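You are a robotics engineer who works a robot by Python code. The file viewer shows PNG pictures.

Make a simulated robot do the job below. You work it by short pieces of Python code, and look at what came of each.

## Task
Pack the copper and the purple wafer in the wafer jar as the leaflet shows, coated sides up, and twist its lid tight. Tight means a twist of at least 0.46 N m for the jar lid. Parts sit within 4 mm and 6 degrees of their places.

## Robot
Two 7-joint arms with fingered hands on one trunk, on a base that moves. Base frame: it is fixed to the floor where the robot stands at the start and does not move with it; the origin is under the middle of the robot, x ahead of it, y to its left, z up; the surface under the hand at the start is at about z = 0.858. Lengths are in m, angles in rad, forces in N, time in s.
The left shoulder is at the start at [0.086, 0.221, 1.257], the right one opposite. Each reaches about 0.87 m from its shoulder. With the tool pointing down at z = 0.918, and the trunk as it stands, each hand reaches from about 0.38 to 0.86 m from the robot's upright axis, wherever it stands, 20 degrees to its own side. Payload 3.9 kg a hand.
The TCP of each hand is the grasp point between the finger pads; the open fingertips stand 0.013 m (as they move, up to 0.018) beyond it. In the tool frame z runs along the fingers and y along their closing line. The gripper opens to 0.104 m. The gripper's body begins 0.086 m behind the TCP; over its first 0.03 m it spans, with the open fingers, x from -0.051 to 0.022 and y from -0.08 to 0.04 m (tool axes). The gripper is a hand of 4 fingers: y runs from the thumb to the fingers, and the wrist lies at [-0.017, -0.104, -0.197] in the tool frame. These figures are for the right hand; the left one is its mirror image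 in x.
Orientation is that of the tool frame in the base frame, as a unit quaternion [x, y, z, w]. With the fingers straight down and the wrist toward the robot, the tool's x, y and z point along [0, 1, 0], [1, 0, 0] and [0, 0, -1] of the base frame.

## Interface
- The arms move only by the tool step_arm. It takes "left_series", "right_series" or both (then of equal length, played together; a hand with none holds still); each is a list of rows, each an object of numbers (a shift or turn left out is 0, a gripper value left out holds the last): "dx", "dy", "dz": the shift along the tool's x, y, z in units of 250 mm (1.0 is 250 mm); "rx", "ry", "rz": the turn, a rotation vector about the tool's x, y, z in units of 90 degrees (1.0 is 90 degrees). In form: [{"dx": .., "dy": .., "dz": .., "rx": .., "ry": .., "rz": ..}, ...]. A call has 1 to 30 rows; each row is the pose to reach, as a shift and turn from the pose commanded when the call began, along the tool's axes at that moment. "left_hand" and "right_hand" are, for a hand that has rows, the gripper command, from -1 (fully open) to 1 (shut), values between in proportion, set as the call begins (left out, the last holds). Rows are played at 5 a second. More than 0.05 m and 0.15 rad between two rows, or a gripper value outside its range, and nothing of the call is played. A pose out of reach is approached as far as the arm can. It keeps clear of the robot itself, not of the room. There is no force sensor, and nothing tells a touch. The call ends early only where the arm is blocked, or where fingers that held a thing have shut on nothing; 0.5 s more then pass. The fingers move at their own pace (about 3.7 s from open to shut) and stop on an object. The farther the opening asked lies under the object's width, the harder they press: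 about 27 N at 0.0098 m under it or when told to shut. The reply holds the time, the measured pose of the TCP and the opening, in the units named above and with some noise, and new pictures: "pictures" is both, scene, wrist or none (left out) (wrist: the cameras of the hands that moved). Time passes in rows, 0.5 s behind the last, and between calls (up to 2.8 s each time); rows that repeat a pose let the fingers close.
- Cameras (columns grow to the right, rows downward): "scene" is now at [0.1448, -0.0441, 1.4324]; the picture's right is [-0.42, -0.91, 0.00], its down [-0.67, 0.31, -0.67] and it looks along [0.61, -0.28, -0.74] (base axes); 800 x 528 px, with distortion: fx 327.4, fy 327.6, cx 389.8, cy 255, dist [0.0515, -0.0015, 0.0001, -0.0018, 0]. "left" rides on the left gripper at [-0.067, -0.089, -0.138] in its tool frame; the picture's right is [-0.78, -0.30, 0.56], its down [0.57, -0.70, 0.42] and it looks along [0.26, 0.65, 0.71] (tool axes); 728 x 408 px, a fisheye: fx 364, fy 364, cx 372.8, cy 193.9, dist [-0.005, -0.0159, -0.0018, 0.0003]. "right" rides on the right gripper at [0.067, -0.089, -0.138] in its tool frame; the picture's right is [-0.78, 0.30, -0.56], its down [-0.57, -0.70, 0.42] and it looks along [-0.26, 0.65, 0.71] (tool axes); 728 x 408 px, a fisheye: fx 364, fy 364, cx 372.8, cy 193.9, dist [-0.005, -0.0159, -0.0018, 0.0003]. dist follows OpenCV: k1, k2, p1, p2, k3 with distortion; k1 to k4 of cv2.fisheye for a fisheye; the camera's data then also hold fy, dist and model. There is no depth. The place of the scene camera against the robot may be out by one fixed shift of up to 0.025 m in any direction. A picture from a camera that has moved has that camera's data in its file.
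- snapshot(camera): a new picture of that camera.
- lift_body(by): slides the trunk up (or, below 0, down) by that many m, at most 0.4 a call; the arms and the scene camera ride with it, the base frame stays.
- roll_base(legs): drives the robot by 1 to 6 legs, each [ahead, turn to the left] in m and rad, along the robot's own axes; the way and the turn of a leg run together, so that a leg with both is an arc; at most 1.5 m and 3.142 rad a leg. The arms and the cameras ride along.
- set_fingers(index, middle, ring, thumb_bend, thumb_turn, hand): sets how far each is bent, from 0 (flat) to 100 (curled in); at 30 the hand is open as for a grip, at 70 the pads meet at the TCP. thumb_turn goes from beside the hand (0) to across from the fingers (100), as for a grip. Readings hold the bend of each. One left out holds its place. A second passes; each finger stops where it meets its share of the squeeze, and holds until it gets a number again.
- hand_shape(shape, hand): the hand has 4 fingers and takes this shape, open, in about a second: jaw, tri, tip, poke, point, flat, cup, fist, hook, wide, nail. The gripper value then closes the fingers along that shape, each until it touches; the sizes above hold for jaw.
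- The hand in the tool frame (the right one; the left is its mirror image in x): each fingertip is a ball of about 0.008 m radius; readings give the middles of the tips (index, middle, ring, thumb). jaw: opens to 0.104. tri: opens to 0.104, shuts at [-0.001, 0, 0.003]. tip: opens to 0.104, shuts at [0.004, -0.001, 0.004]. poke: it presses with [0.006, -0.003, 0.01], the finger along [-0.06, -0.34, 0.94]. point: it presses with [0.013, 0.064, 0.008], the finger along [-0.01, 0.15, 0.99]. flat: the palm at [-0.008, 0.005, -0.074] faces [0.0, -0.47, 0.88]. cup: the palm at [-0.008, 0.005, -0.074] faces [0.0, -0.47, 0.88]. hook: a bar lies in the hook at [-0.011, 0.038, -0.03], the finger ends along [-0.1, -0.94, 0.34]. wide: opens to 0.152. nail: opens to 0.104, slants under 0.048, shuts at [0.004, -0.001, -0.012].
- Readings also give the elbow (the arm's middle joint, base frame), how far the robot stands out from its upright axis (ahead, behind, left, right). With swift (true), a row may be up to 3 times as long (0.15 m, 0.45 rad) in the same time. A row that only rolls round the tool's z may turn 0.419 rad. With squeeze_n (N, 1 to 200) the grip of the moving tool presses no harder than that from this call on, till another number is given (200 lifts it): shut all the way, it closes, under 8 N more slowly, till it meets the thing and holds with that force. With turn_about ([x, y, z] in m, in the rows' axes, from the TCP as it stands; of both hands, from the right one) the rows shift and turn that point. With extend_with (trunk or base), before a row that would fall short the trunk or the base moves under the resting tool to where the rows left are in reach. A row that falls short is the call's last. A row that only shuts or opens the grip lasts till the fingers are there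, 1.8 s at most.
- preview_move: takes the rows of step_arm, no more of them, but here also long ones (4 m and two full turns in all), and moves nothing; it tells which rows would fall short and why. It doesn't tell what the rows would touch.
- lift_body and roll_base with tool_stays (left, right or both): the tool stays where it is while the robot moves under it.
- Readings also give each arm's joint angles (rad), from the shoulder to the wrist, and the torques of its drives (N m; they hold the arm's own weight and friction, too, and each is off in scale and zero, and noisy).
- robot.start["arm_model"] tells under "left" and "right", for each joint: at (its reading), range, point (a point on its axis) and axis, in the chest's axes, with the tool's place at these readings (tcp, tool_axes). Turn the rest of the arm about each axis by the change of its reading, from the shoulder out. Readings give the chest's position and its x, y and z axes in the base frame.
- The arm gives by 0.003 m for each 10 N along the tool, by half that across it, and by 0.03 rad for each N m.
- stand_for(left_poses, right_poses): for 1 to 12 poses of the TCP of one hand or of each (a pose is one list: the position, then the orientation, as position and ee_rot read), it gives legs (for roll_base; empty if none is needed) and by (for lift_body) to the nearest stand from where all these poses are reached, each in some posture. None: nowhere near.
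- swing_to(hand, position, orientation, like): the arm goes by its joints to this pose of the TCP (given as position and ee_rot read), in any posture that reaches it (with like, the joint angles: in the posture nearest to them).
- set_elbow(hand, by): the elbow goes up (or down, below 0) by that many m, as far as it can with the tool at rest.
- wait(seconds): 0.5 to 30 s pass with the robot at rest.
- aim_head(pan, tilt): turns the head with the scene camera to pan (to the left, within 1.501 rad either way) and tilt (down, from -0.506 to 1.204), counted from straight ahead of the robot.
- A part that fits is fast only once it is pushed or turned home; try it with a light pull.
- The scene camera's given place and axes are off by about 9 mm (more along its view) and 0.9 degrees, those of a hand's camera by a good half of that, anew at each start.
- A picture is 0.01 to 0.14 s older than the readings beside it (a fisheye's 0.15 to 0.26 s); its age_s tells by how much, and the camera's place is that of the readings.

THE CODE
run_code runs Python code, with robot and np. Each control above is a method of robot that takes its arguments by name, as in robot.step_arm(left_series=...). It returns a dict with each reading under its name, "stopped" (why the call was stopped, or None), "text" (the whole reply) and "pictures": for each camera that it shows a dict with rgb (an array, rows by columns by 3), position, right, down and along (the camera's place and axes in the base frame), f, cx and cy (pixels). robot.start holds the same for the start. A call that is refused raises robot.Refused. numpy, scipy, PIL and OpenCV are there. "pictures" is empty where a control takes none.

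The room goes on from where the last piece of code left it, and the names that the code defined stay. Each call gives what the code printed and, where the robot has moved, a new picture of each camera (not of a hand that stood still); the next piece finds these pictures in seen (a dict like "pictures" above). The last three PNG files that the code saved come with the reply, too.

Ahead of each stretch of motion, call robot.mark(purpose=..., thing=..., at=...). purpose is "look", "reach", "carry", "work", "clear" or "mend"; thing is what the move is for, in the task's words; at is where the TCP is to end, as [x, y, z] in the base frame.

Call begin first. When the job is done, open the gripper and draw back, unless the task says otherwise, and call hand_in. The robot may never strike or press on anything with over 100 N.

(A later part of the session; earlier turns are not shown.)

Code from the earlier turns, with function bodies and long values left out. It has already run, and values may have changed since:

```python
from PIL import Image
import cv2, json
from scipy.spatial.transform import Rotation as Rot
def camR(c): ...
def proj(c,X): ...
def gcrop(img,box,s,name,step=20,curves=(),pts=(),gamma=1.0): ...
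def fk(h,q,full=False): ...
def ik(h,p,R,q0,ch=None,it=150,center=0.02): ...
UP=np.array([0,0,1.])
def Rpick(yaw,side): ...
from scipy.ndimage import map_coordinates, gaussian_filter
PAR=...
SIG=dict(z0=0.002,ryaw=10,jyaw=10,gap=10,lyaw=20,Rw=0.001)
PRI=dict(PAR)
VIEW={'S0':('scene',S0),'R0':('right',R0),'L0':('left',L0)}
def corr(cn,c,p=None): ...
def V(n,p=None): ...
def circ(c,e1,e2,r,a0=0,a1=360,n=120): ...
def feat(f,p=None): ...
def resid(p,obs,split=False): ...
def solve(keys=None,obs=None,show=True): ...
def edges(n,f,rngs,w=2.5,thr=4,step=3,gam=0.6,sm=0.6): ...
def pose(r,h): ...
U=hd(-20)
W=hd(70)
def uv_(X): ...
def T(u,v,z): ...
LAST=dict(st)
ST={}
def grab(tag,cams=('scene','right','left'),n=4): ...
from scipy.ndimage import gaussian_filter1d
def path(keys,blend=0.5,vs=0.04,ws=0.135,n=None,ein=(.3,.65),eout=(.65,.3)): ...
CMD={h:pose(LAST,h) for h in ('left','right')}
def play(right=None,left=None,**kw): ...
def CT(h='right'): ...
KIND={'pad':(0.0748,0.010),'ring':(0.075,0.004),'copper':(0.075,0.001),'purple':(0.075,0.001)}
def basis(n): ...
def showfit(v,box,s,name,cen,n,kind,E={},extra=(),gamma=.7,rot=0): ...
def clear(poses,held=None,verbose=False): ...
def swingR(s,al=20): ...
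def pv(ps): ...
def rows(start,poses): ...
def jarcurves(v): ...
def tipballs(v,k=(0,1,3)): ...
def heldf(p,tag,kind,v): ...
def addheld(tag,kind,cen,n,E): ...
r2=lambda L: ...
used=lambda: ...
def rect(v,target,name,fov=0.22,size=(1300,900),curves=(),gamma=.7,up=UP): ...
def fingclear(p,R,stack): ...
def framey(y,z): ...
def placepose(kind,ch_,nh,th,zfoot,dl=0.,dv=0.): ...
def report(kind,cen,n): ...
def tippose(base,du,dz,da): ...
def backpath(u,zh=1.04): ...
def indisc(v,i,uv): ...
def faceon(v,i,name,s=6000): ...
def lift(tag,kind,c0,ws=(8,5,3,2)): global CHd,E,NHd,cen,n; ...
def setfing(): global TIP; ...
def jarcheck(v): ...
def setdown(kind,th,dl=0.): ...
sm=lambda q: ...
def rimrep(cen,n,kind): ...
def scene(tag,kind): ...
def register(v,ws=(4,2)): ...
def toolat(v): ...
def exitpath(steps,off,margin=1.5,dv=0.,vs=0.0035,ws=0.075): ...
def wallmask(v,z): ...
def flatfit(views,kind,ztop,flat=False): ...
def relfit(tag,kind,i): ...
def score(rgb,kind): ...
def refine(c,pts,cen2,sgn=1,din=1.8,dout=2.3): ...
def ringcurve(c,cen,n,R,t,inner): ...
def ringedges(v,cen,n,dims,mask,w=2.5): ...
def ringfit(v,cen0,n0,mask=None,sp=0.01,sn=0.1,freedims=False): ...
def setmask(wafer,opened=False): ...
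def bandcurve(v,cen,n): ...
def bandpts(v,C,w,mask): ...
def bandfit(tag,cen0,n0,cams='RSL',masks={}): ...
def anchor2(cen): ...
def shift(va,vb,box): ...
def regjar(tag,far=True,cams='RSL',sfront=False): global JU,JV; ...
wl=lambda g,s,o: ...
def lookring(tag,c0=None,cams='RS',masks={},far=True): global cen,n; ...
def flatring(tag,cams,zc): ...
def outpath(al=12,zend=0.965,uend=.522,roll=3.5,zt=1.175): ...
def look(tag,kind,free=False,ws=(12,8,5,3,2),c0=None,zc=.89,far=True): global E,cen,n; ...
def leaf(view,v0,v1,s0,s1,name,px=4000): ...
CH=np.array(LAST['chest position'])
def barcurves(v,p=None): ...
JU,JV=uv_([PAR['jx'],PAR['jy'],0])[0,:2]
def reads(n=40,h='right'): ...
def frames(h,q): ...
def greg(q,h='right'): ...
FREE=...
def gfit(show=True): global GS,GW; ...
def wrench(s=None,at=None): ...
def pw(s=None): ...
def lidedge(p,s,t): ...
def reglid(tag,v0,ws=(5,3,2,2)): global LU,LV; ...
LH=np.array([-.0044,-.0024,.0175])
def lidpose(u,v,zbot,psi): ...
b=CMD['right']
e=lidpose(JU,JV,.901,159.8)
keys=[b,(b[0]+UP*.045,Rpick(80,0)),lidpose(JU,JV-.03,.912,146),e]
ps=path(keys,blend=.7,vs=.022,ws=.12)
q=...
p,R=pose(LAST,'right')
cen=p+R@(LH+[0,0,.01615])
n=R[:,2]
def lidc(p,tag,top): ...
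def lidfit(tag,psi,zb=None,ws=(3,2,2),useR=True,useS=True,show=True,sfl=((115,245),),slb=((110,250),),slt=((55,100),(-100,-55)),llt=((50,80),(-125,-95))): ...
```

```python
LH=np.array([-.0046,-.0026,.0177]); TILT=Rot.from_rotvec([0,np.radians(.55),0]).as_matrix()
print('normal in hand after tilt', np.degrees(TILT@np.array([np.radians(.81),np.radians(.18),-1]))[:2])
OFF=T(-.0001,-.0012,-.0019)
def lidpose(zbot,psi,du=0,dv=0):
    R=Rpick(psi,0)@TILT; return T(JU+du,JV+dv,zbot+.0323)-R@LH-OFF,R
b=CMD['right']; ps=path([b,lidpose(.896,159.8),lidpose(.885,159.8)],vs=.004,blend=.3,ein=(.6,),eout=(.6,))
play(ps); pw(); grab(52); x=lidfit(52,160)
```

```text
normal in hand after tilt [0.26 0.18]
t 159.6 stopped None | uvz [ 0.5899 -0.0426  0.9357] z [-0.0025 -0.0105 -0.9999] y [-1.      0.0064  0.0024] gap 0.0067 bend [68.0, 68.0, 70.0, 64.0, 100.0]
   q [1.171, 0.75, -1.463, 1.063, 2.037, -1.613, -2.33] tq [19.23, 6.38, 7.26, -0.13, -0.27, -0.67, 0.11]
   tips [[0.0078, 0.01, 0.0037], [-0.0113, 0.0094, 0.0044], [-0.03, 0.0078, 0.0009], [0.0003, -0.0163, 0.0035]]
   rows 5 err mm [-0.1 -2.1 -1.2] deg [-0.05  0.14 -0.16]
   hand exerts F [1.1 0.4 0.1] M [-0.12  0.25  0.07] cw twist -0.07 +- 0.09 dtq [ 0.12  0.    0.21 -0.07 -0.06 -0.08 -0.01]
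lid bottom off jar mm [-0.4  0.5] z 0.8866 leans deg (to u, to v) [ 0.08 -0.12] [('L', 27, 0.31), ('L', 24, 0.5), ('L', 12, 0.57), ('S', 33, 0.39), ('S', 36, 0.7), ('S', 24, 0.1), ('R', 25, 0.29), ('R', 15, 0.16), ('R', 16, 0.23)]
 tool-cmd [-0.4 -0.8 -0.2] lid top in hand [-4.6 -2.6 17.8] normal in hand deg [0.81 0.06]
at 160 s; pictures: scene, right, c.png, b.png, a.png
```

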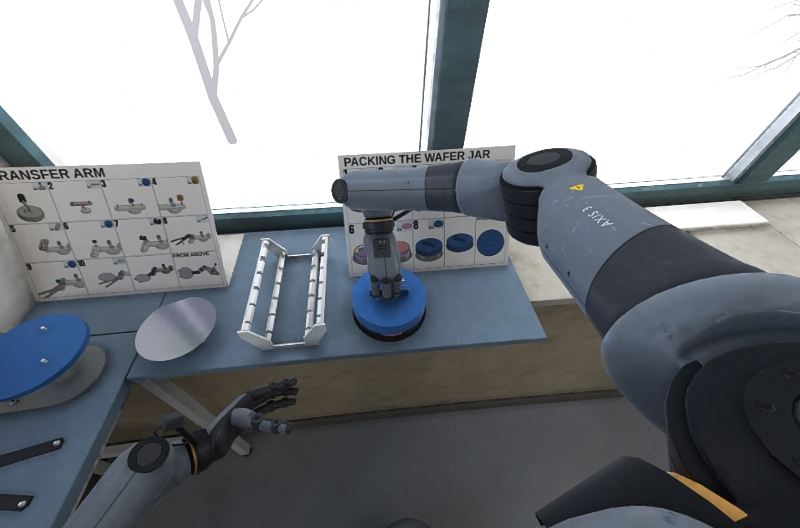

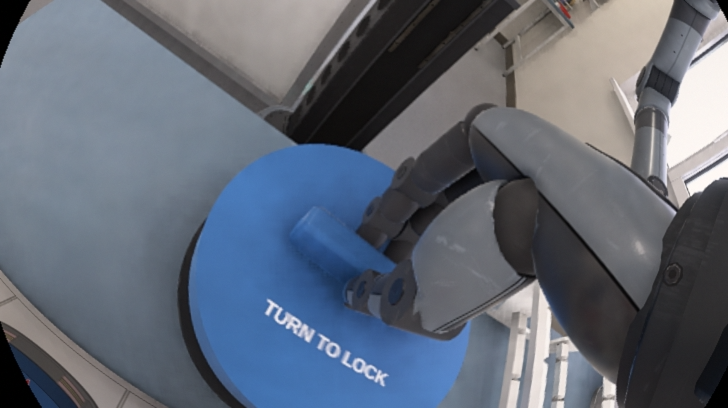

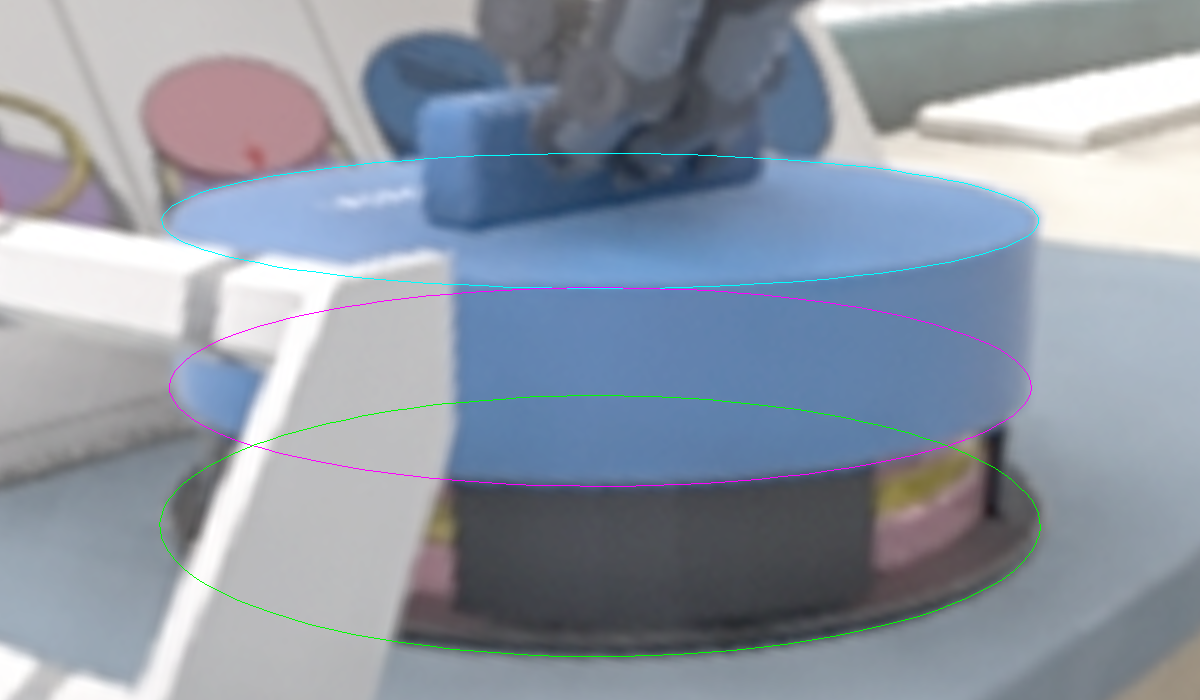

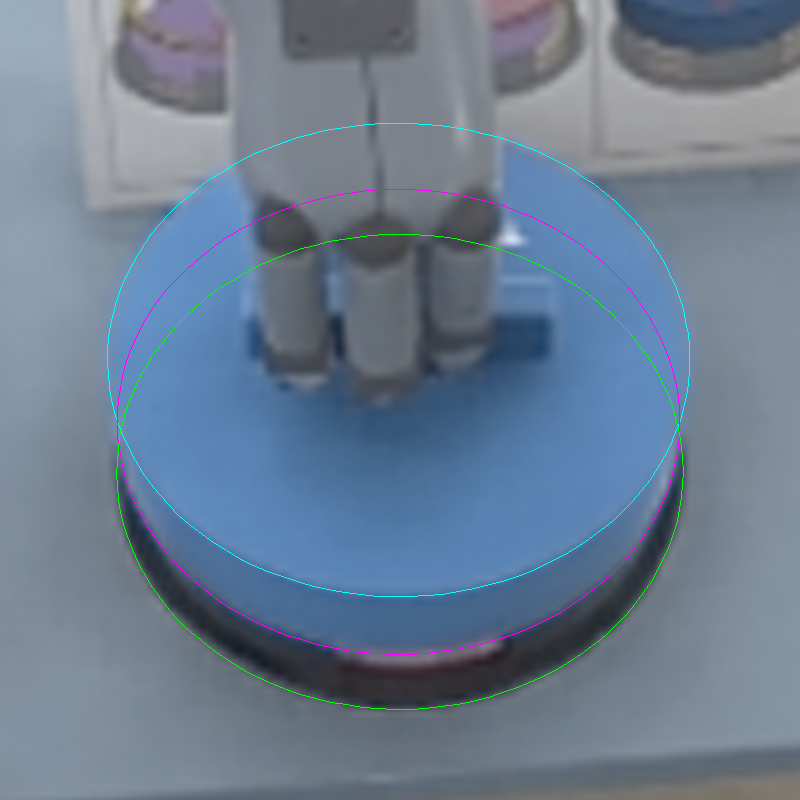

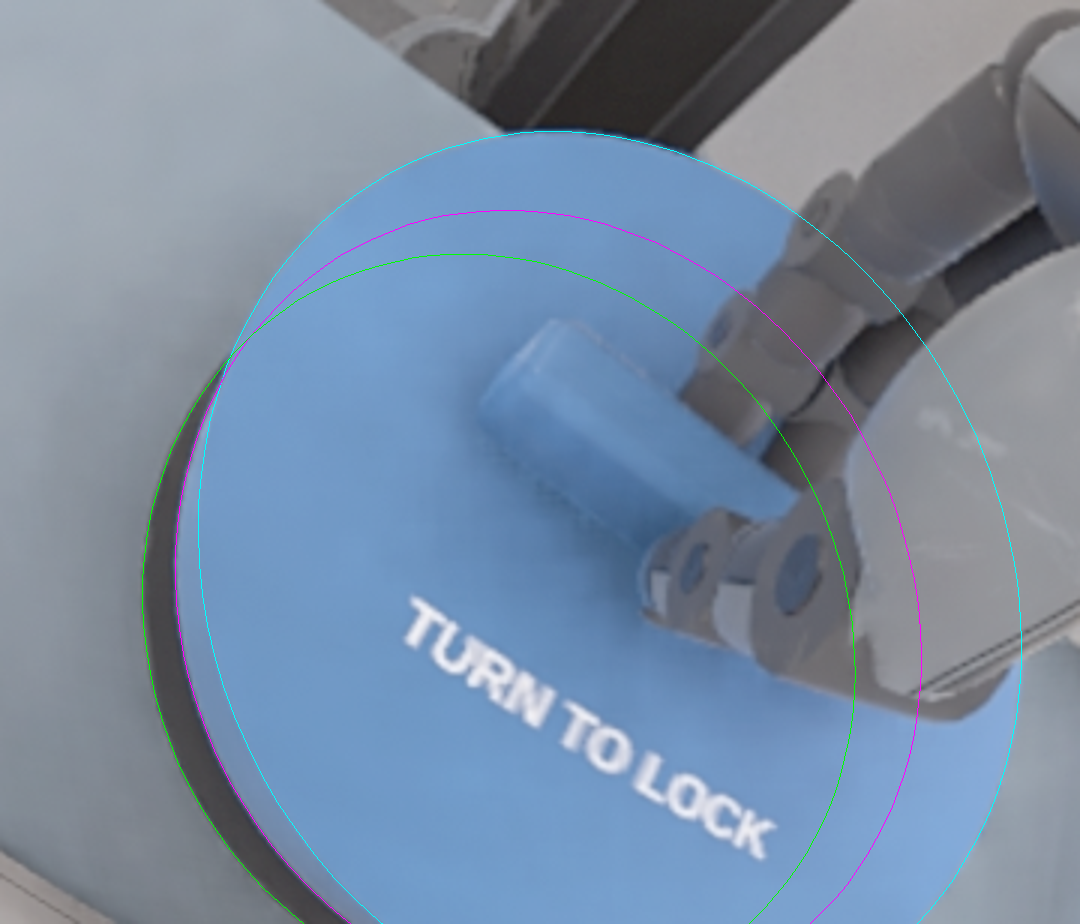

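```python
OFF=T(-.0003,-.0009,-.0008)
b=CMD['right']; ps=path([b,lidpose(.865,159.8)],vs=.005,ein=(.6,),eout=(.7,.5,.3))
play(ps); pw(); grab(53); x=lidfit(53,160,llt=((40,75),(-125,-95)))
```

```text
t 161.2 stopped None | uvz [ 0.5909 -0.0411  0.9146] z [-0.0025 -0.0105 -0.9999] y [-1.      0.0064  0.0024] gap 0.0067 bend [68.0, 68.0, 69.0, 64.0, 100.0]
   q [1.141, 0.695, -1.459, 0.981, 2.012, -1.604, -2.365] tq [18.36, 5.9, 6.61, -0.45, -0.62, -0.23, 0.02]
   tips [[0.0086, 0.0116, 0.0036], [-0.0113, 0.0094, 0.0044], [-0.03, 0.0078, 0.0009], [0.0003, -0.0163, 0.0035]]
   rows 7 err mm [ 0.7 -0.3 -1.2] deg [-0.05  0.14 -0.16]
   hand exerts F [ 5.1  1.9 -4.1] M [-0.36  0.88  0.21] cw twist -0.21 +- 0.10 dtq [-0.81 -0.4   0.02 -0.42 -0.39  0.38 -0.1 ]
lid bottom off jar mm [-0.1  0.1] z 0.8646 leans deg (to u, to v) [0.   0.23] [('L', 28, 0.39), ('L', 22, 0.16), ('L', 10, 0.34), ('S', 33, 0.15), ('S', 10, 0.08), ('S', 24, 0.11), ('R', 25, 0.27), ('R', 15, 0.1), ('R', 16, 0.19)]
 tool-cmd [-0.5 -0.5 -1. ] lid top in hand [-4.5 -2.8 17.9] normal in hand deg [0.47 0.15]
at 161 s; pictures: scene, right, c.png, b.png, a.png
```

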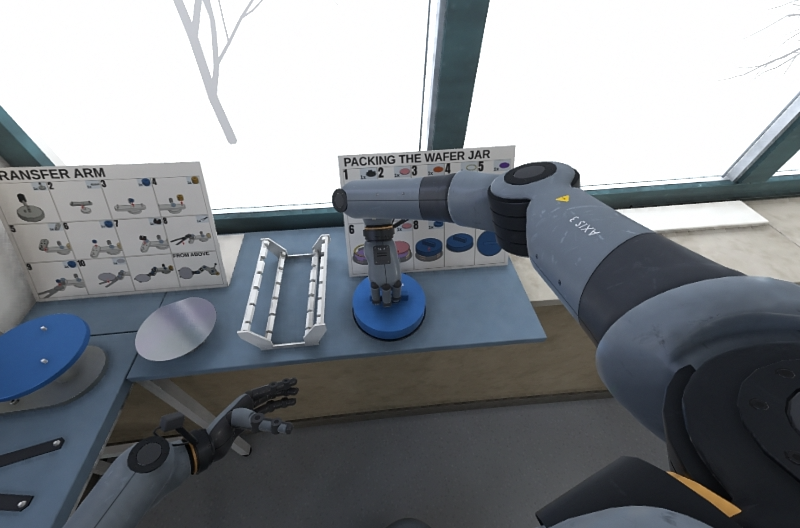

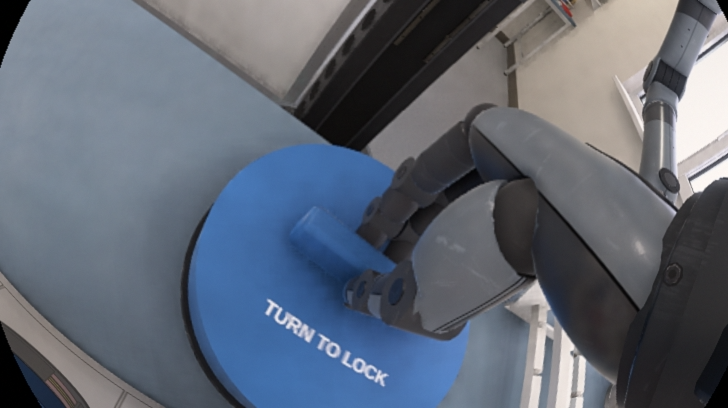

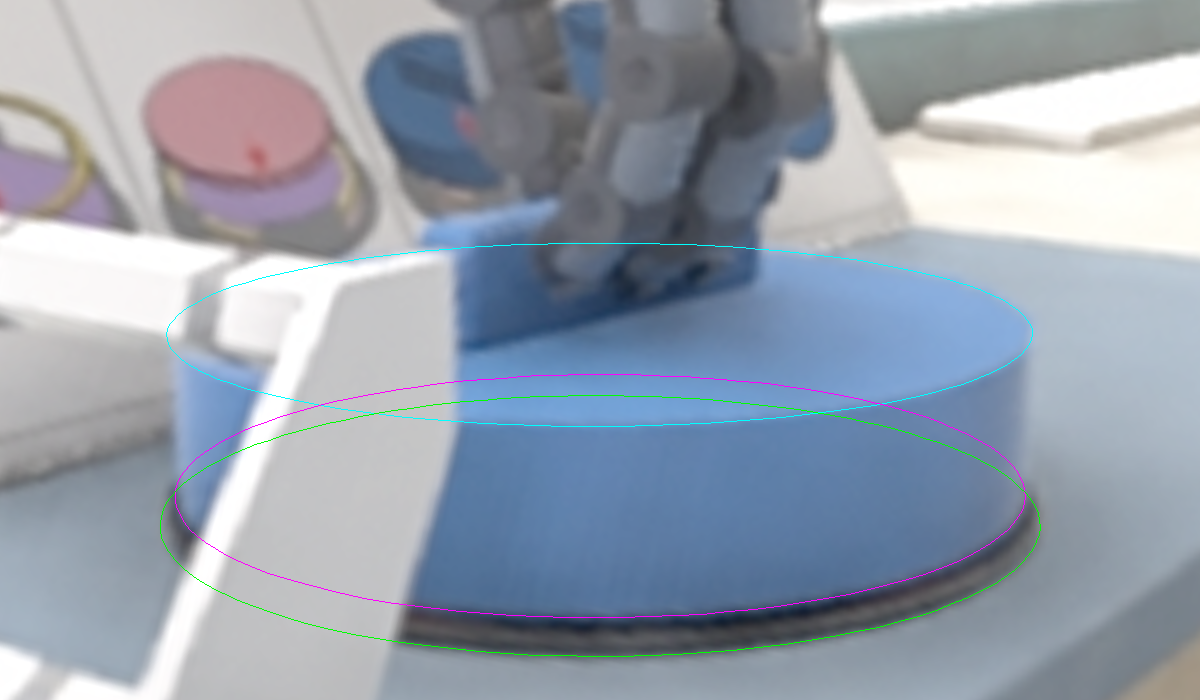

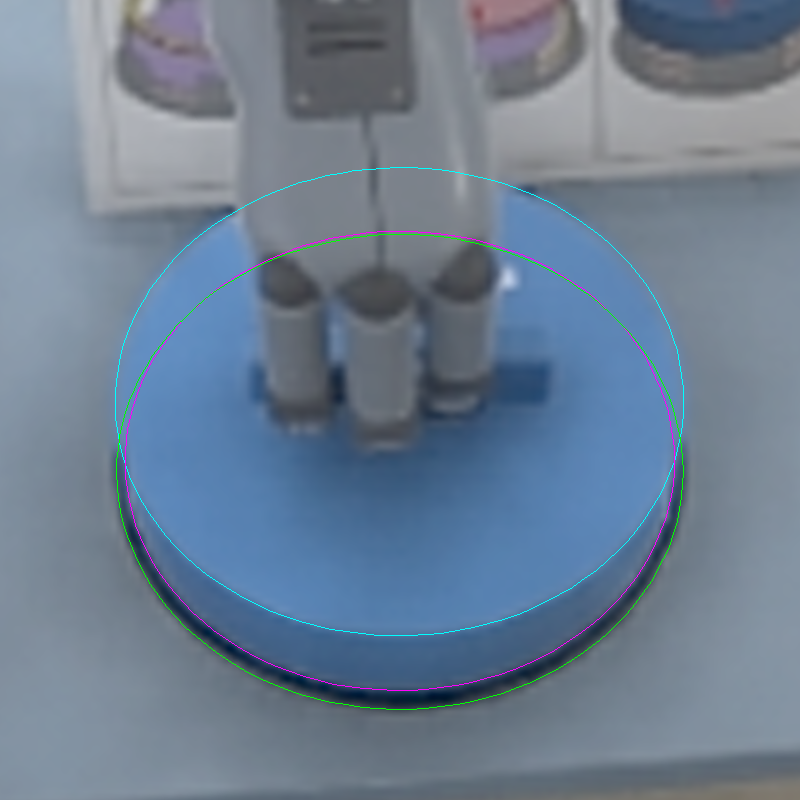

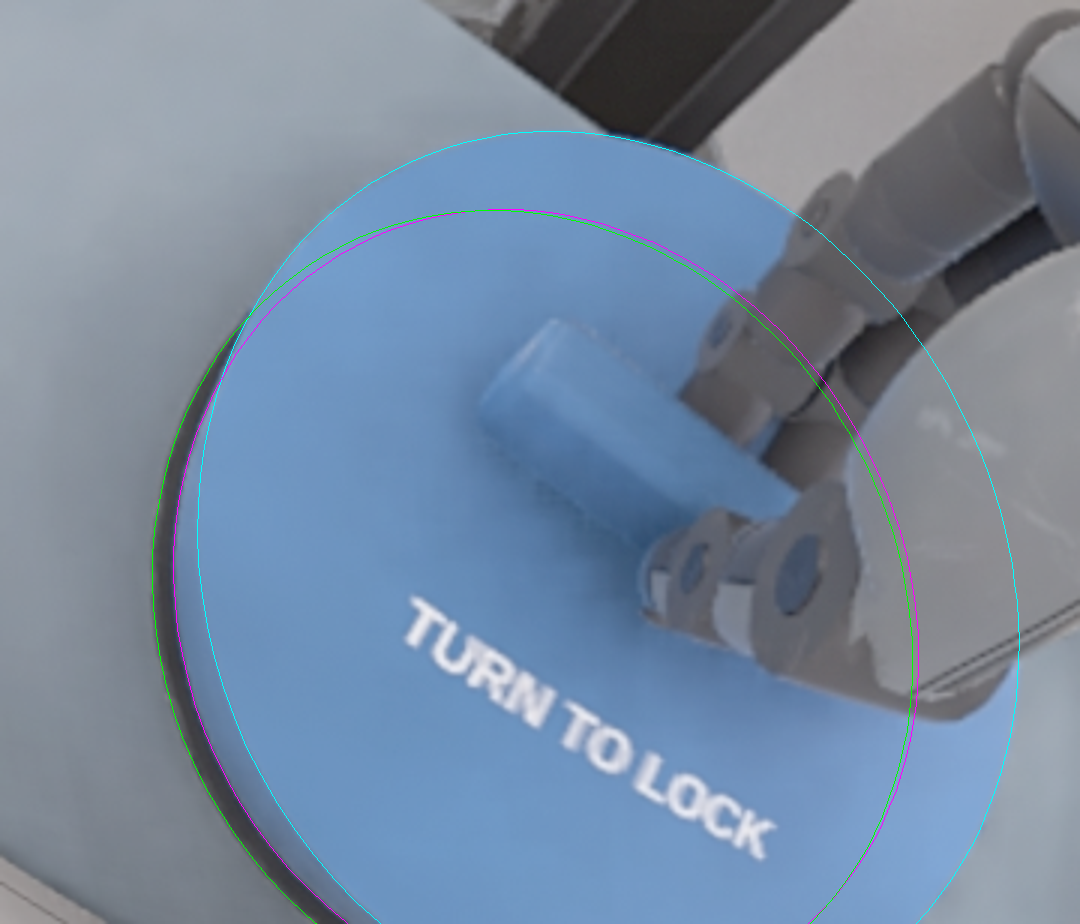

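```python
def lidgap(tag):
    c=V('L53'); im=VIEW['L%s'%tag][1]['rgb'].astype(float); A=np.radians(np.arange(118,200,1.)); out=[]
    for Rr,zs,f,sg in ((.0845,np.arange(.8590,.8700,.00005),lambda a:a[...,2]-a[...,0],1),(.0876,np.arange(.8550,.8620,.00005),lambda a:a.mean(-1),-1)):
        P=T(JU,JV,0)+Rr*(np.cos(A)[:,None,None]*U+np.sin(A)[:,None,None]*W)+zs[None,:,None]*UP
        q=proj(c,P.reshape(-1,3)); pr=map_coordinates(f(im),[q[:,1],q[:,0]],order=1).reshape(len(A),-1).mean(0)
        g=sg*np.gradient(gaussian_filter1d(pr,6,mode='nearest')); g=np.clip(g-.5*g.max(),0,None); out.append((g*zs).sum()/g.sum())
    return round(1000*(out[0]-out[1]),2),round(1000*(out[1]-.8588),2)
def lidtop(tag,px=3000):
    ct=dict(CT()); xs=np.arange(.05,-.06,-1/px); ys=np.arange(-.028,-.066,-1/px)
    P=np.stack(np.broadcast_arrays(xs[None],ys[:,None],LH[2]),-1)
    q=proj(ct,P.reshape(-1,3)).reshape(len(ys),len(xs),2).astype(np.float32)
    return cv2.remap(VIEW['R%s'%tag][1]['rgb'][...,0].astype(np.float32),q[...,0],q[...,1],cv2.INTER_CUBIC)
def slip(ta,tb):
    a,b=[np.clip(x-gaussian_filter(x,25),0,None) for x in (lidtop(ta),lidtop(tb))]; M=np.eye(2,3,dtype=np.float32)
    for s in (10,4,1.5): cc,M=cv2.findTransformECC(gaussian_filter(a,s),gaussian_filter(b,s),M,cv2.MOTION_EUCLIDEAN,(3,100,1e-6),None,1)
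    c=np.array([a.shape[1]/2,a.shape[0]/2]); return round(float(np.degrees(np.arctan2(M[1,0],M[0,0]))),2),(-(M@np.r_[c,1]-c)/3).round(2),round(cc,2)
PSI,ZC=159.8,.865; LOG=[]
def twist(psi,z,tag=None,ws=.135,zfirst=0,ein=(.5,),eout=(.5,),ref=53,**kw):
    global PSI,ZC
    m=max(0,int(np.ceil(np.radians(abs(psi-PSI))/ws-sum(ein)-sum(eout)))); w=np.array(list(ein)+[1]*m+list(eout)); s=np.cumsum(w)/w.sum()
    ps=[lidpose(ZC+(z-ZC+zfirst)*t-zfirst*min(1,(i+1)/2),PSI+(psi-PSI)*t) for i,t in enumerate(s)]
    r=play(ps,**kw); PSI,ZC=psi,z; F,M=pw(); LOG.append((psi,z,dict(LAST)))
    if tag: grab(tag); print('   psi',psi,'lid edge over table mm',lidgap(tag),'lid turned in hand (cw +)',slip(ref,tag))
    return r
print(lidgap(53),slip(51,52),slip(52,53))
robot.mark(purpose='work',thing='jar lid',at=[float(x) for x in lidpose(.862,-110)[0]])
twist(120,.8615,54,zfirst=.003)
x=lidfit(54,120,llt=((40,75),(-125,-95)),zb=.8643)
```

```text
(np.float64(5.71), np.float64(-0.24)) (-0.08, array([-0.07,  0.01]), 1.0) (0.06, array([-0.04,  0.01]), 1.0)
t 162.9 stopped None | uvz [ 0.5884 -0.0389  0.9141] z [-0.0075 -0.0102 -0.9999] y [-0.7691  0.6392 -0.0007] gap 0.0069 bend [69.0, 69.0, 69.0, 64.0, 100.0]
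   q [1.072, 0.901, -1.41, 1.175, 2.194, -1.262, -1.857] tq [14.67, 5.07, 6.07, 0.89, 0.13, -0.22, 0.15]
   tips [[0.0083, 0.0099, 0.0038], [-0.0113, 0.0094, 0.0044], [-0.0299, 0.0095, 0.0], [0.0003, -0.0163, 0.0035]]
   rows 7 err mm [ 0.5 -0.8  1.8] deg [-0.16  0.08  0.27]
   hand exerts F [-0.5  1.7 -7. ] M [-0.17  0.3   0.11] cw twist -0.11 +- 0.17 dtq [-3.4  -2.1  -1.75  0.58  0.06  0.08  0.03]
   psi 120 lid edge over table mm (np.float64(4.93), np.float64(-0.43)) lid turned in hand (cw +) (-1.37, array([-1.33,  0.05]), 1.0)
lid bottom off jar mm [-0.4  0.2] z 0.8636 leans deg (to u, to v) [ 0.35 -0.03] [('L', 25, 0.3), ('L', 23, 0.6), ('L', 11, 0.66), ('S', 33, 0.14), ('S', 2, 0.23), ('S', 24, 0.08), ('R', 24, 0.17), ('R', 15, 0.12), ('R', 16, 0.32)]
 tool-cmd [-0.6 -0.6  1.3] lid top in hand [-4.6 -2.8 17.6] normal in hand deg [ 0.59 -0.34]
at 163 s; pictures: scene, right, c.png, b.png, a.png
```

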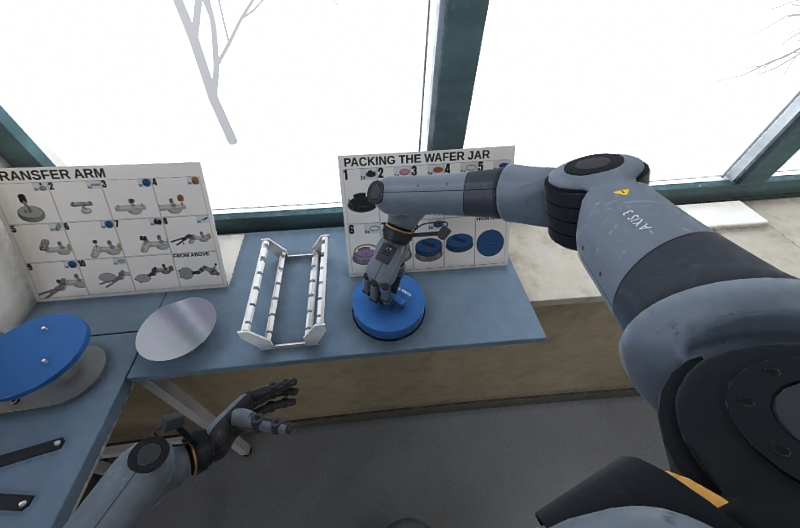

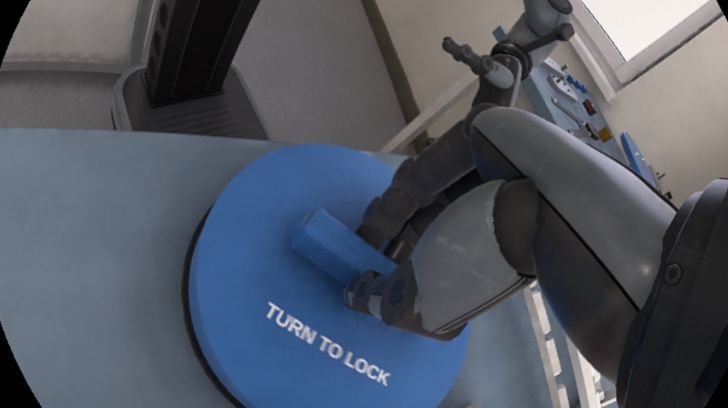

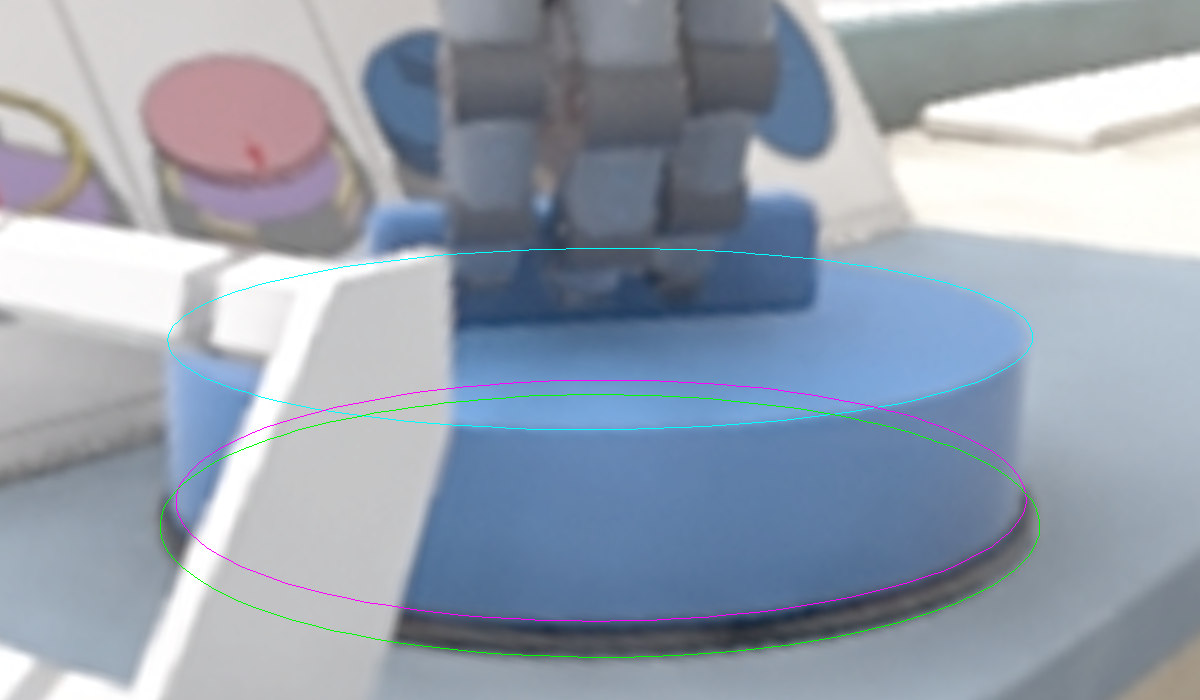

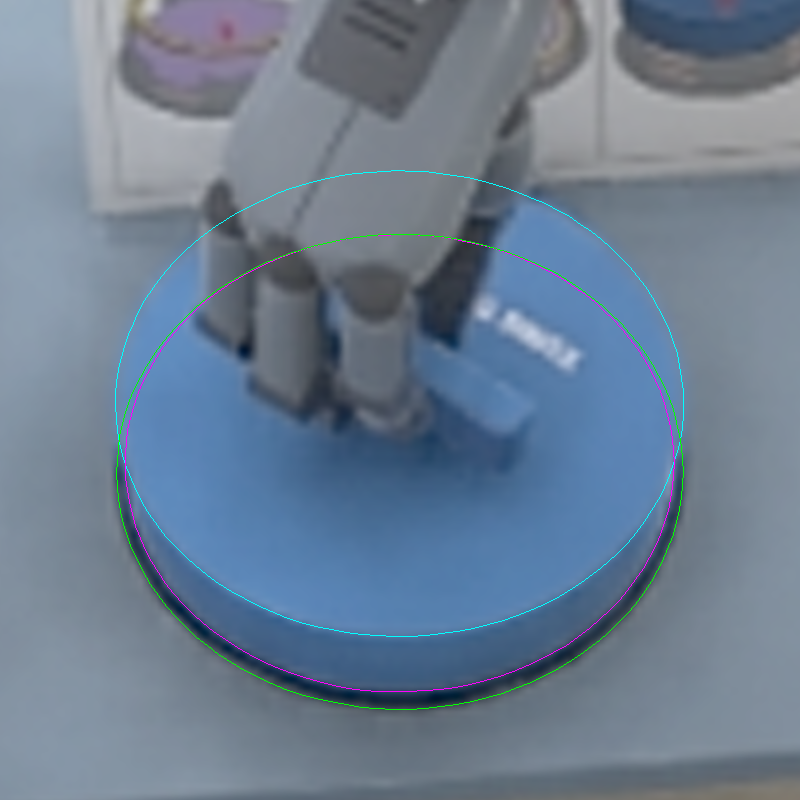

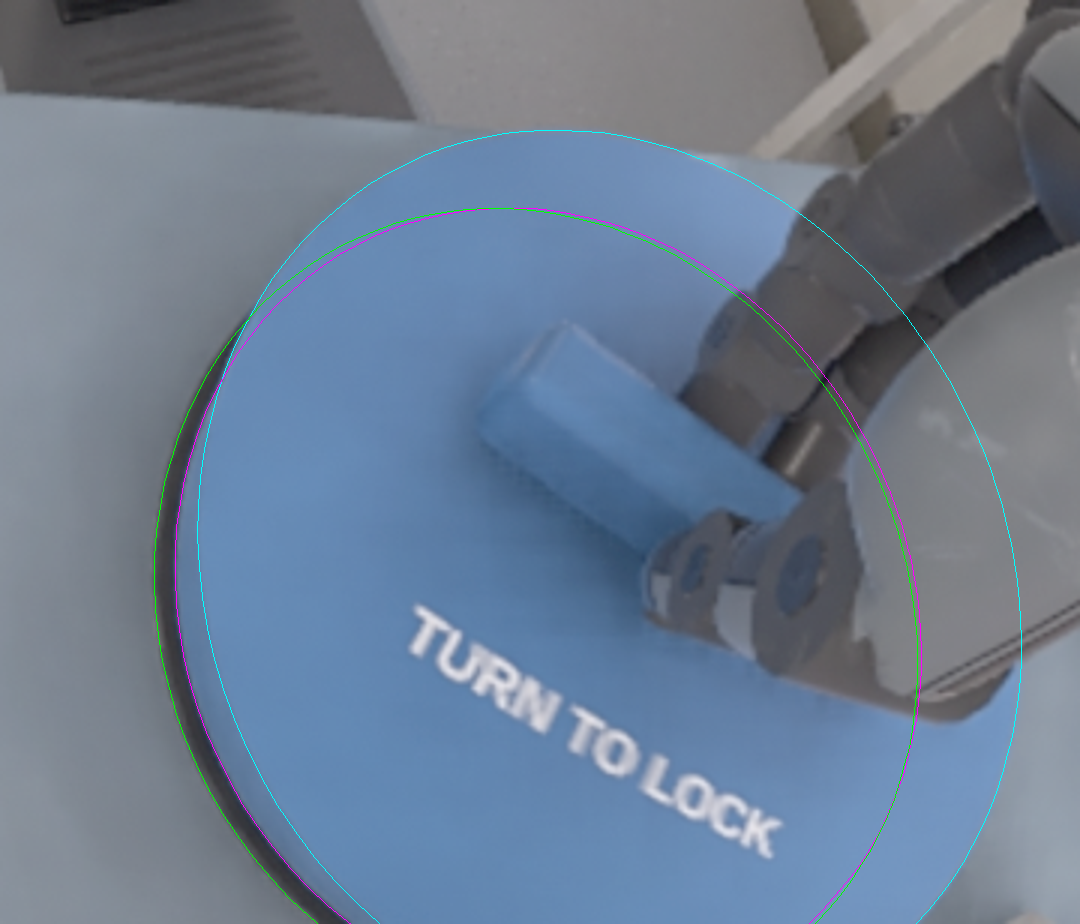

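```python
twist(80,.8595,55,zfirst=.001)
def rimstrip(tags,name):
    c=V('L53'); A=np.radians(np.arange(112,215,.08)); zs=np.arange(.872,.855,-.00012); o=[]
    P=T(JU,JV,0)+.0855*(np.cos(A)[None,:,None]*U+np.sin(A)[None,:,None]*W)+zs[:,None,None]*UP
    q=proj(c,P.reshape(-1,3)).reshape(len(zs),len(A),2).astype(np.float32)
    for t in tags: o.append(cv2.remap((255*np.clip(VIEW['L%s'%t][1]['rgb']/150.,0,1)**.6).astype(np.uint8),q[...,0],q[...,1],cv2.INTER_CUBIC))
    Image.fromarray(np.vstack(o)).save(name)
rimstrip([52,53,54,55],'a.png')
```

```text
t 164.8 stopped None | uvz [ 0.5889 -0.0364  0.9126] z [-0.0063  0.0003 -1.    ] y [-0.1858  0.9826  0.0015] gap 0.007 bend [70.0, 68.0, 67.0, 64.0, 100.0]
   q [1.044, 1.136, -1.496, 1.515, 2.213, -0.707, -1.272] tq [12.04, 6.54, 5.94, -0.67, -0.25, 0.43, 0.21]
   tips [[0.0081, 0.0099, 0.0028], [-0.0108, 0.0109, 0.0036], [-0.0299, 0.0106, 0.0008], [-0.0018, -0.0159, 0.0027]]
   rows 7 err mm [ 0.9 -1.8  2.3] deg [ 0.12 -0.18  0.71]
   hand exerts F [  2.8   0.7 -10.6] M [ 0.28  0.42 -0.08] cw twist 0.08 +- 0.18 dtq [-4.07 -1.02 -2.79 -1.06 -0.2   0.28  0.09]
   psi 80 lid edge over table mm (np.float64(4.12), np.float64(-0.75)) lid turned in hand (cw +) (-7.09, array([-6.73,  0.65]), 0.99)
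at 165 s; pictures: scene, right, a.png
```

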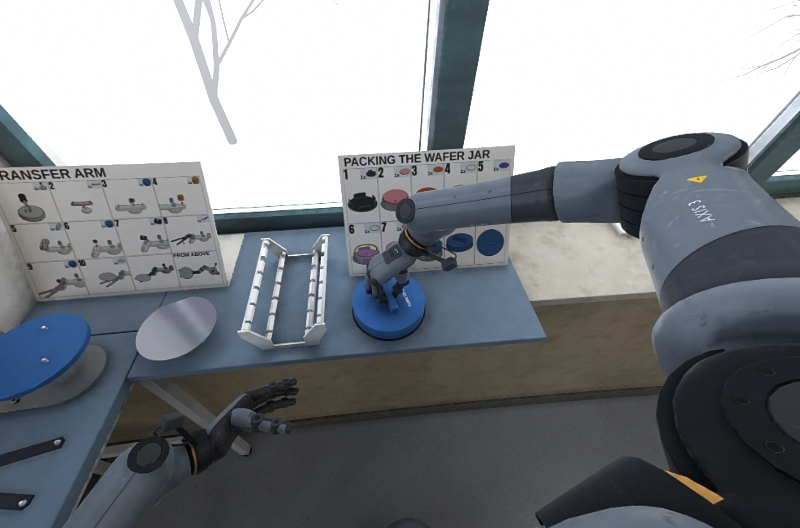

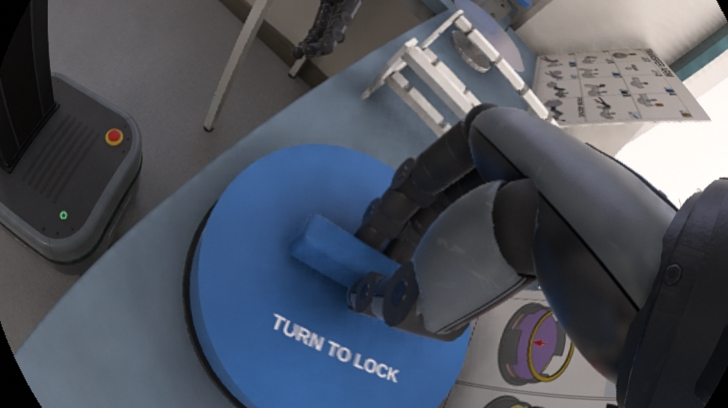

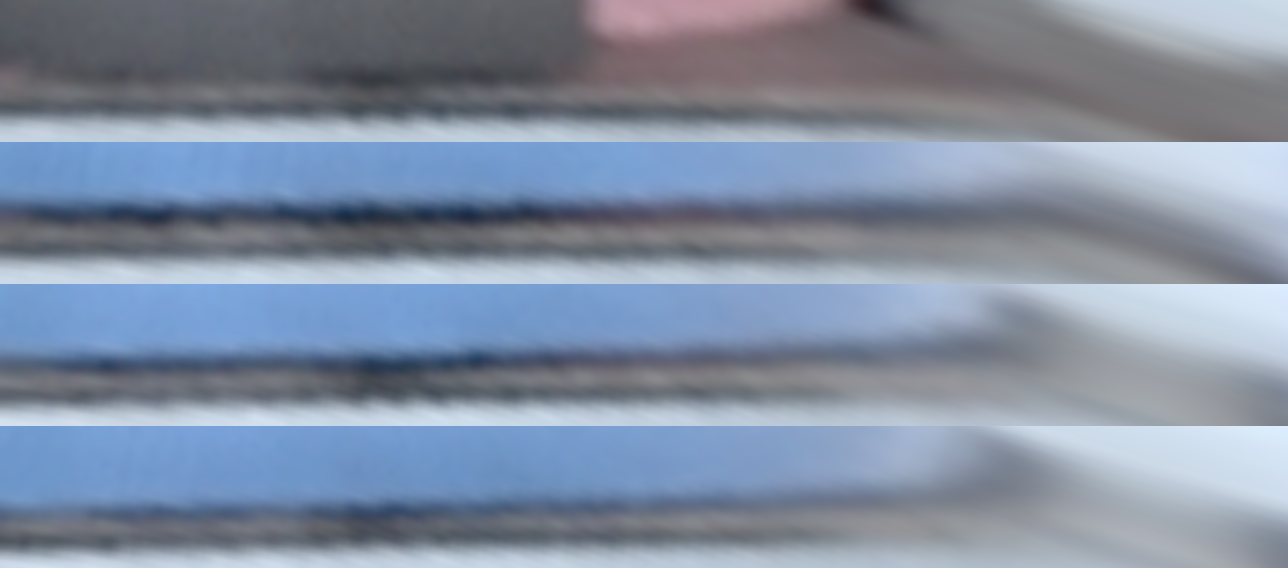

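```python
def wrench2(s,sm=.15,at=np.array([-.0046,-.0026,.004])):
    q=np.array(s['right_joint angles']); d=np.array(s['right_joint torques'])-greg(q)@GW
    pts,axs,Rs,tcp=frames('right',q); R=fk('right',q)[1]; c=tcp+R@at
    sg=np.sqrt(GS**2+(.04*d)**2); A=np.c_[np.cross(axs,c-pts),axs]/sg[:,None]
    C=np.linalg.inv(A.T@A+np.diag([1/25,1/25,0,1/sm**2,1/sm**2,0])); w=C@A.T@(d/sg)
    return uv_(w[:3])[0].round(1),uv_(w[3:])[0].round(2),np.sqrt(C[5,5]).round(2),(d/sg-A@w).round(1)
def yawlag(s,Rc,view=None):
    f=lambda R:np.degrees(uv_(Rot.from_matrix(R@Rc.T).as_rotvec())[0]).round(2)
    o=dict(read=f(pose(s,'right')[1]),fk=f(np.array(s['chest axes']).T@fk('right',s['right_joint angles'])[1]))
    if view: c=corr(*VIEW[view],PAR); o['cam']=f(camR(c).T@camR(CT()))
    return o
for k in ('R51','R52'):
    s=ST[k]; q=np.array(s['right_joint angles']); pts,axs,Rs,tcp=frames('right',q)
    FREE[s['clock']]=(q,np.array(s['right_joint torques'])-np.cross(axs,tcp-pts)@UP*1.0)
gfit(False)
for t,psi in ((52,159.8),(53,159.8),(54,120),(55,80)):
    s=ST['R%d'%t]; print(t,wrench2(s)); print('   ',yawlag(s,lidpose(.86,psi)[1],'R%d'%t),s['chest position'],s['chest axes'][0],s['robot x, y, heading'])
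for t in (54,55): print(shift('L53','L%d'%t,(0,0,728,408)) if 0 else '', proj(V('L53'),[T(JU,JV,.88),T(.513,.1,.92)]).round())
Image.fromarray(VIEW['L55'][1]['rgb']).resize((1456,816),Image.BICUBIC).save('a.png')
```

```text
n 49 resid [0.327 0.342 0.155 0.213 0.07  0.065 0.038] offs [-0.22 -0.22 -0.28  0.2  -0.06  0.02  0.08]
52 (array([ 0.1, -0. ,  0.7]), array([-0.01,  0.01,  0.03]), np.float64(0.06), array([-0.6, -0.3,  0.6, -0.2, -0.2, -0.2,  0. ]))
    {'read': array([-0.05,  0.14, -0.16]), 'fk': array([-0.03,  0.17, -0.11]), 'cam': array([-0.11,  0.12, -0.21])} [-0.0006, 0.0005, 1.3498] [1.0, 0.0, -0.0003] [-0.0009, -0.0014, -0.002]
53 (array([ 1.7,  0.4, -2.3]), array([-0.04,  0.03,  0.09]), np.float64(0.06), array([-1.6, -1. ,  1.6, -0.8, -0.6, -0.4,  0.1]))
    {'read': array([-0.05,  0.14, -0.16]), 'fk': array([-0.1 ,  0.16, -0.26]), 'cam': array([-0.2 ,  0.1 , -0.27])} [-0.0009, 0.0005, 1.3498] [1.0, 0.0, 0.0] [-0.0009, -0.0014, -0.002]
54 (array([-1.6,  1.2, -6.3]), array([-0.08,  0.02, -0.01]), np.float64(0.07), array([-0.6, -0.7,  0.6, -0.1, -0.4, -0.2,  0.2]))
    {'read': array([-0.16,  0.08,  0.27]), 'fk': array([-0.03, -0.01,  0.2 ]), 'cam': array([-0.21,  0.05,  0.06])} [-0.001, -0.0003, 1.3494] [1.0, 0.0, 0.0006] [-0.0009, -0.0014, -0.002]
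55 (array([ 1.4,  0.6, -9.6]), array([ 0.08,  0.05, -0.26]), np.float64(0.08), array([-0.6, -0.3,  0.5, -0.9,  0.5, -0.2, -0.3]))
    {'read': array([ 0.12, -0.18,  0.71]), 'fk': array([ 0.09, -0.18,  0.61]), 'cam': array([ 0.05, -0.07,  0.54])} [-0.001, -0.0001, 1.35] [1.0, 0.0001, 0.001] [-0.0009, -0.0014, -0.002]
 [[553. 154.]
 [548. 129.]]
 [[553. 154.]
 [548. 129.]]
at 165 s; pictures: a.png
```

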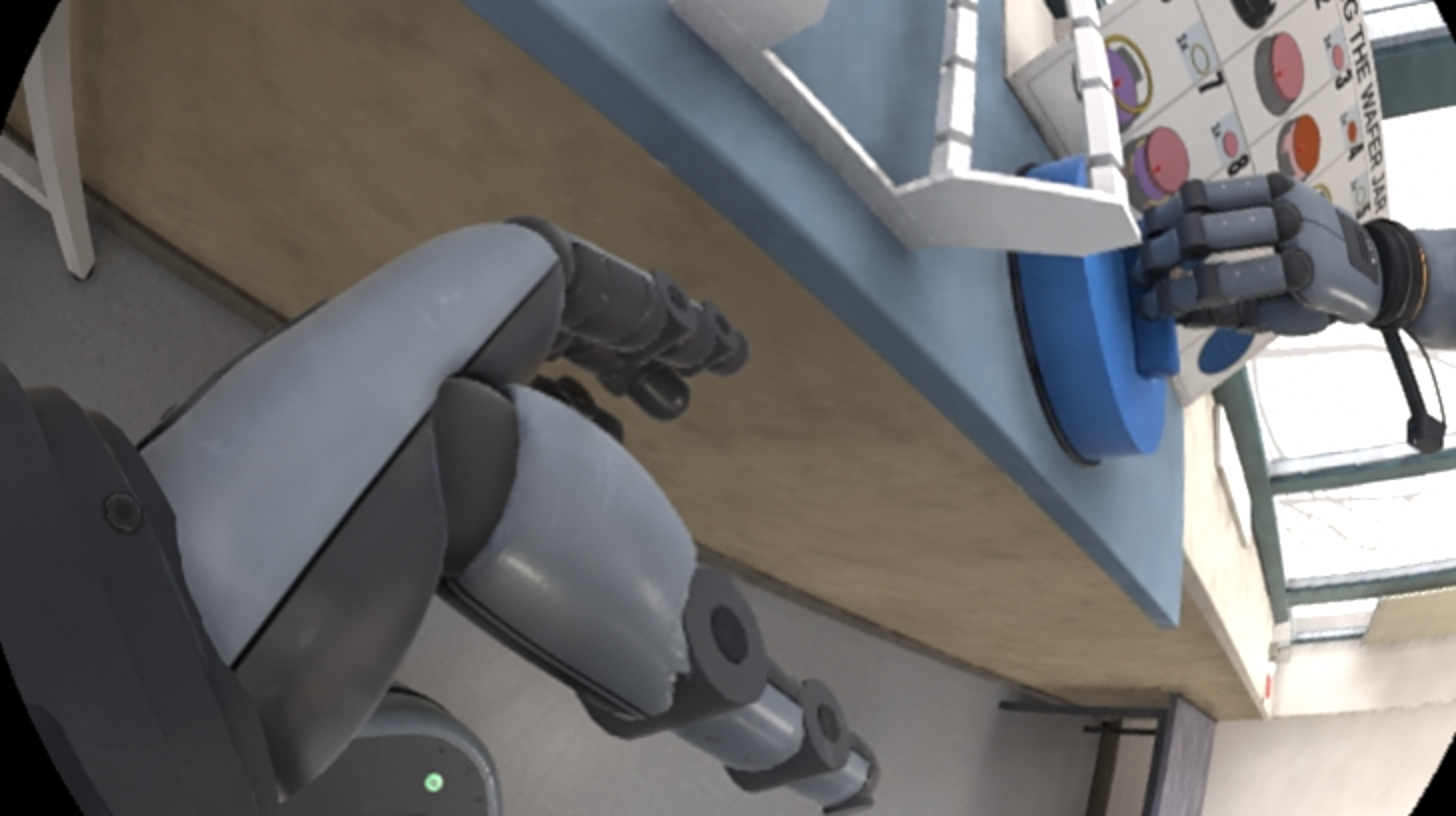

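```python
def rep(tag):
    s=ST['R%s'%tag]; print('   ',wrench2(s)); print('   ',yawlag(s,CMD['right'][1],'R%s'%tag))
twist(64,.8568,56,zfirst=.002,ws=.07); rep(56)
rimstrip([53,54,55,56],'a.png')
gcrop(VIEW['R56'][1]['rgb'],(260,170,460,400),5,'b.png',0,gamma=.55)
rect('L56',T(JU,JV,.89),'c.png',0.2,(1200,700),gamma=.6)
```

```text
t 166.1 stopped None | uvz [ 0.5898 -0.0339  0.9121] z [-0.0087  0.005  -0.9999] y [0.0985 0.9951 0.0041] gap 0.0069 bend [70.0, 68.0, 66.0, 64.0, 100.0]
   q [1.107, 1.203, -1.641, 1.662, 2.086, -0.429, -0.897] tq [11.01, 6.57, 4.07, -0.3, -0.33, 0.12, 0.26]
   tips [[0.0071, 0.0081, 0.003], [-0.0108, 0.0109, 0.0036], [-0.0297, 0.0119, 0.0017], [-0.0025, -0.0166, 0.0029]]
   rows 5 err mm [ 1.1 -0.6  4.5] deg [ 0.23 -0.05  0.34]
   hand exerts F [-2.8 -0.4 -9.6] M [-0.53 -0.95 -0.93] cw twist 0.93 +- 0.21 dtq [-4.35 -0.63 -4.49 -0.55 -0.03 -0.28  0.14]
   psi 64 lid edge over table mm (np.float64(4.02), np.float64(-0.47)) lid turned in hand (cw +) (-9.6, array([-9.06,  0.74]), 0.98)
    (array([  0.4,  -0.2, -11.1]), array([-0.05, -0.13, -0.39]), np.float64(0.09), array([ 1.7,  0.5, -1.9,  1.4, -0.8,  0.6,  0.4]))
    {'read': array([ 0.23, -0.05,  0.34]), 'fk': array([ 0.05, -0.18,  0.34]), 'cam': array([ 0.09, -0.15,  0.44])}
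at 166 s; pictures: scene, right, a.png, b.png, c.png
```

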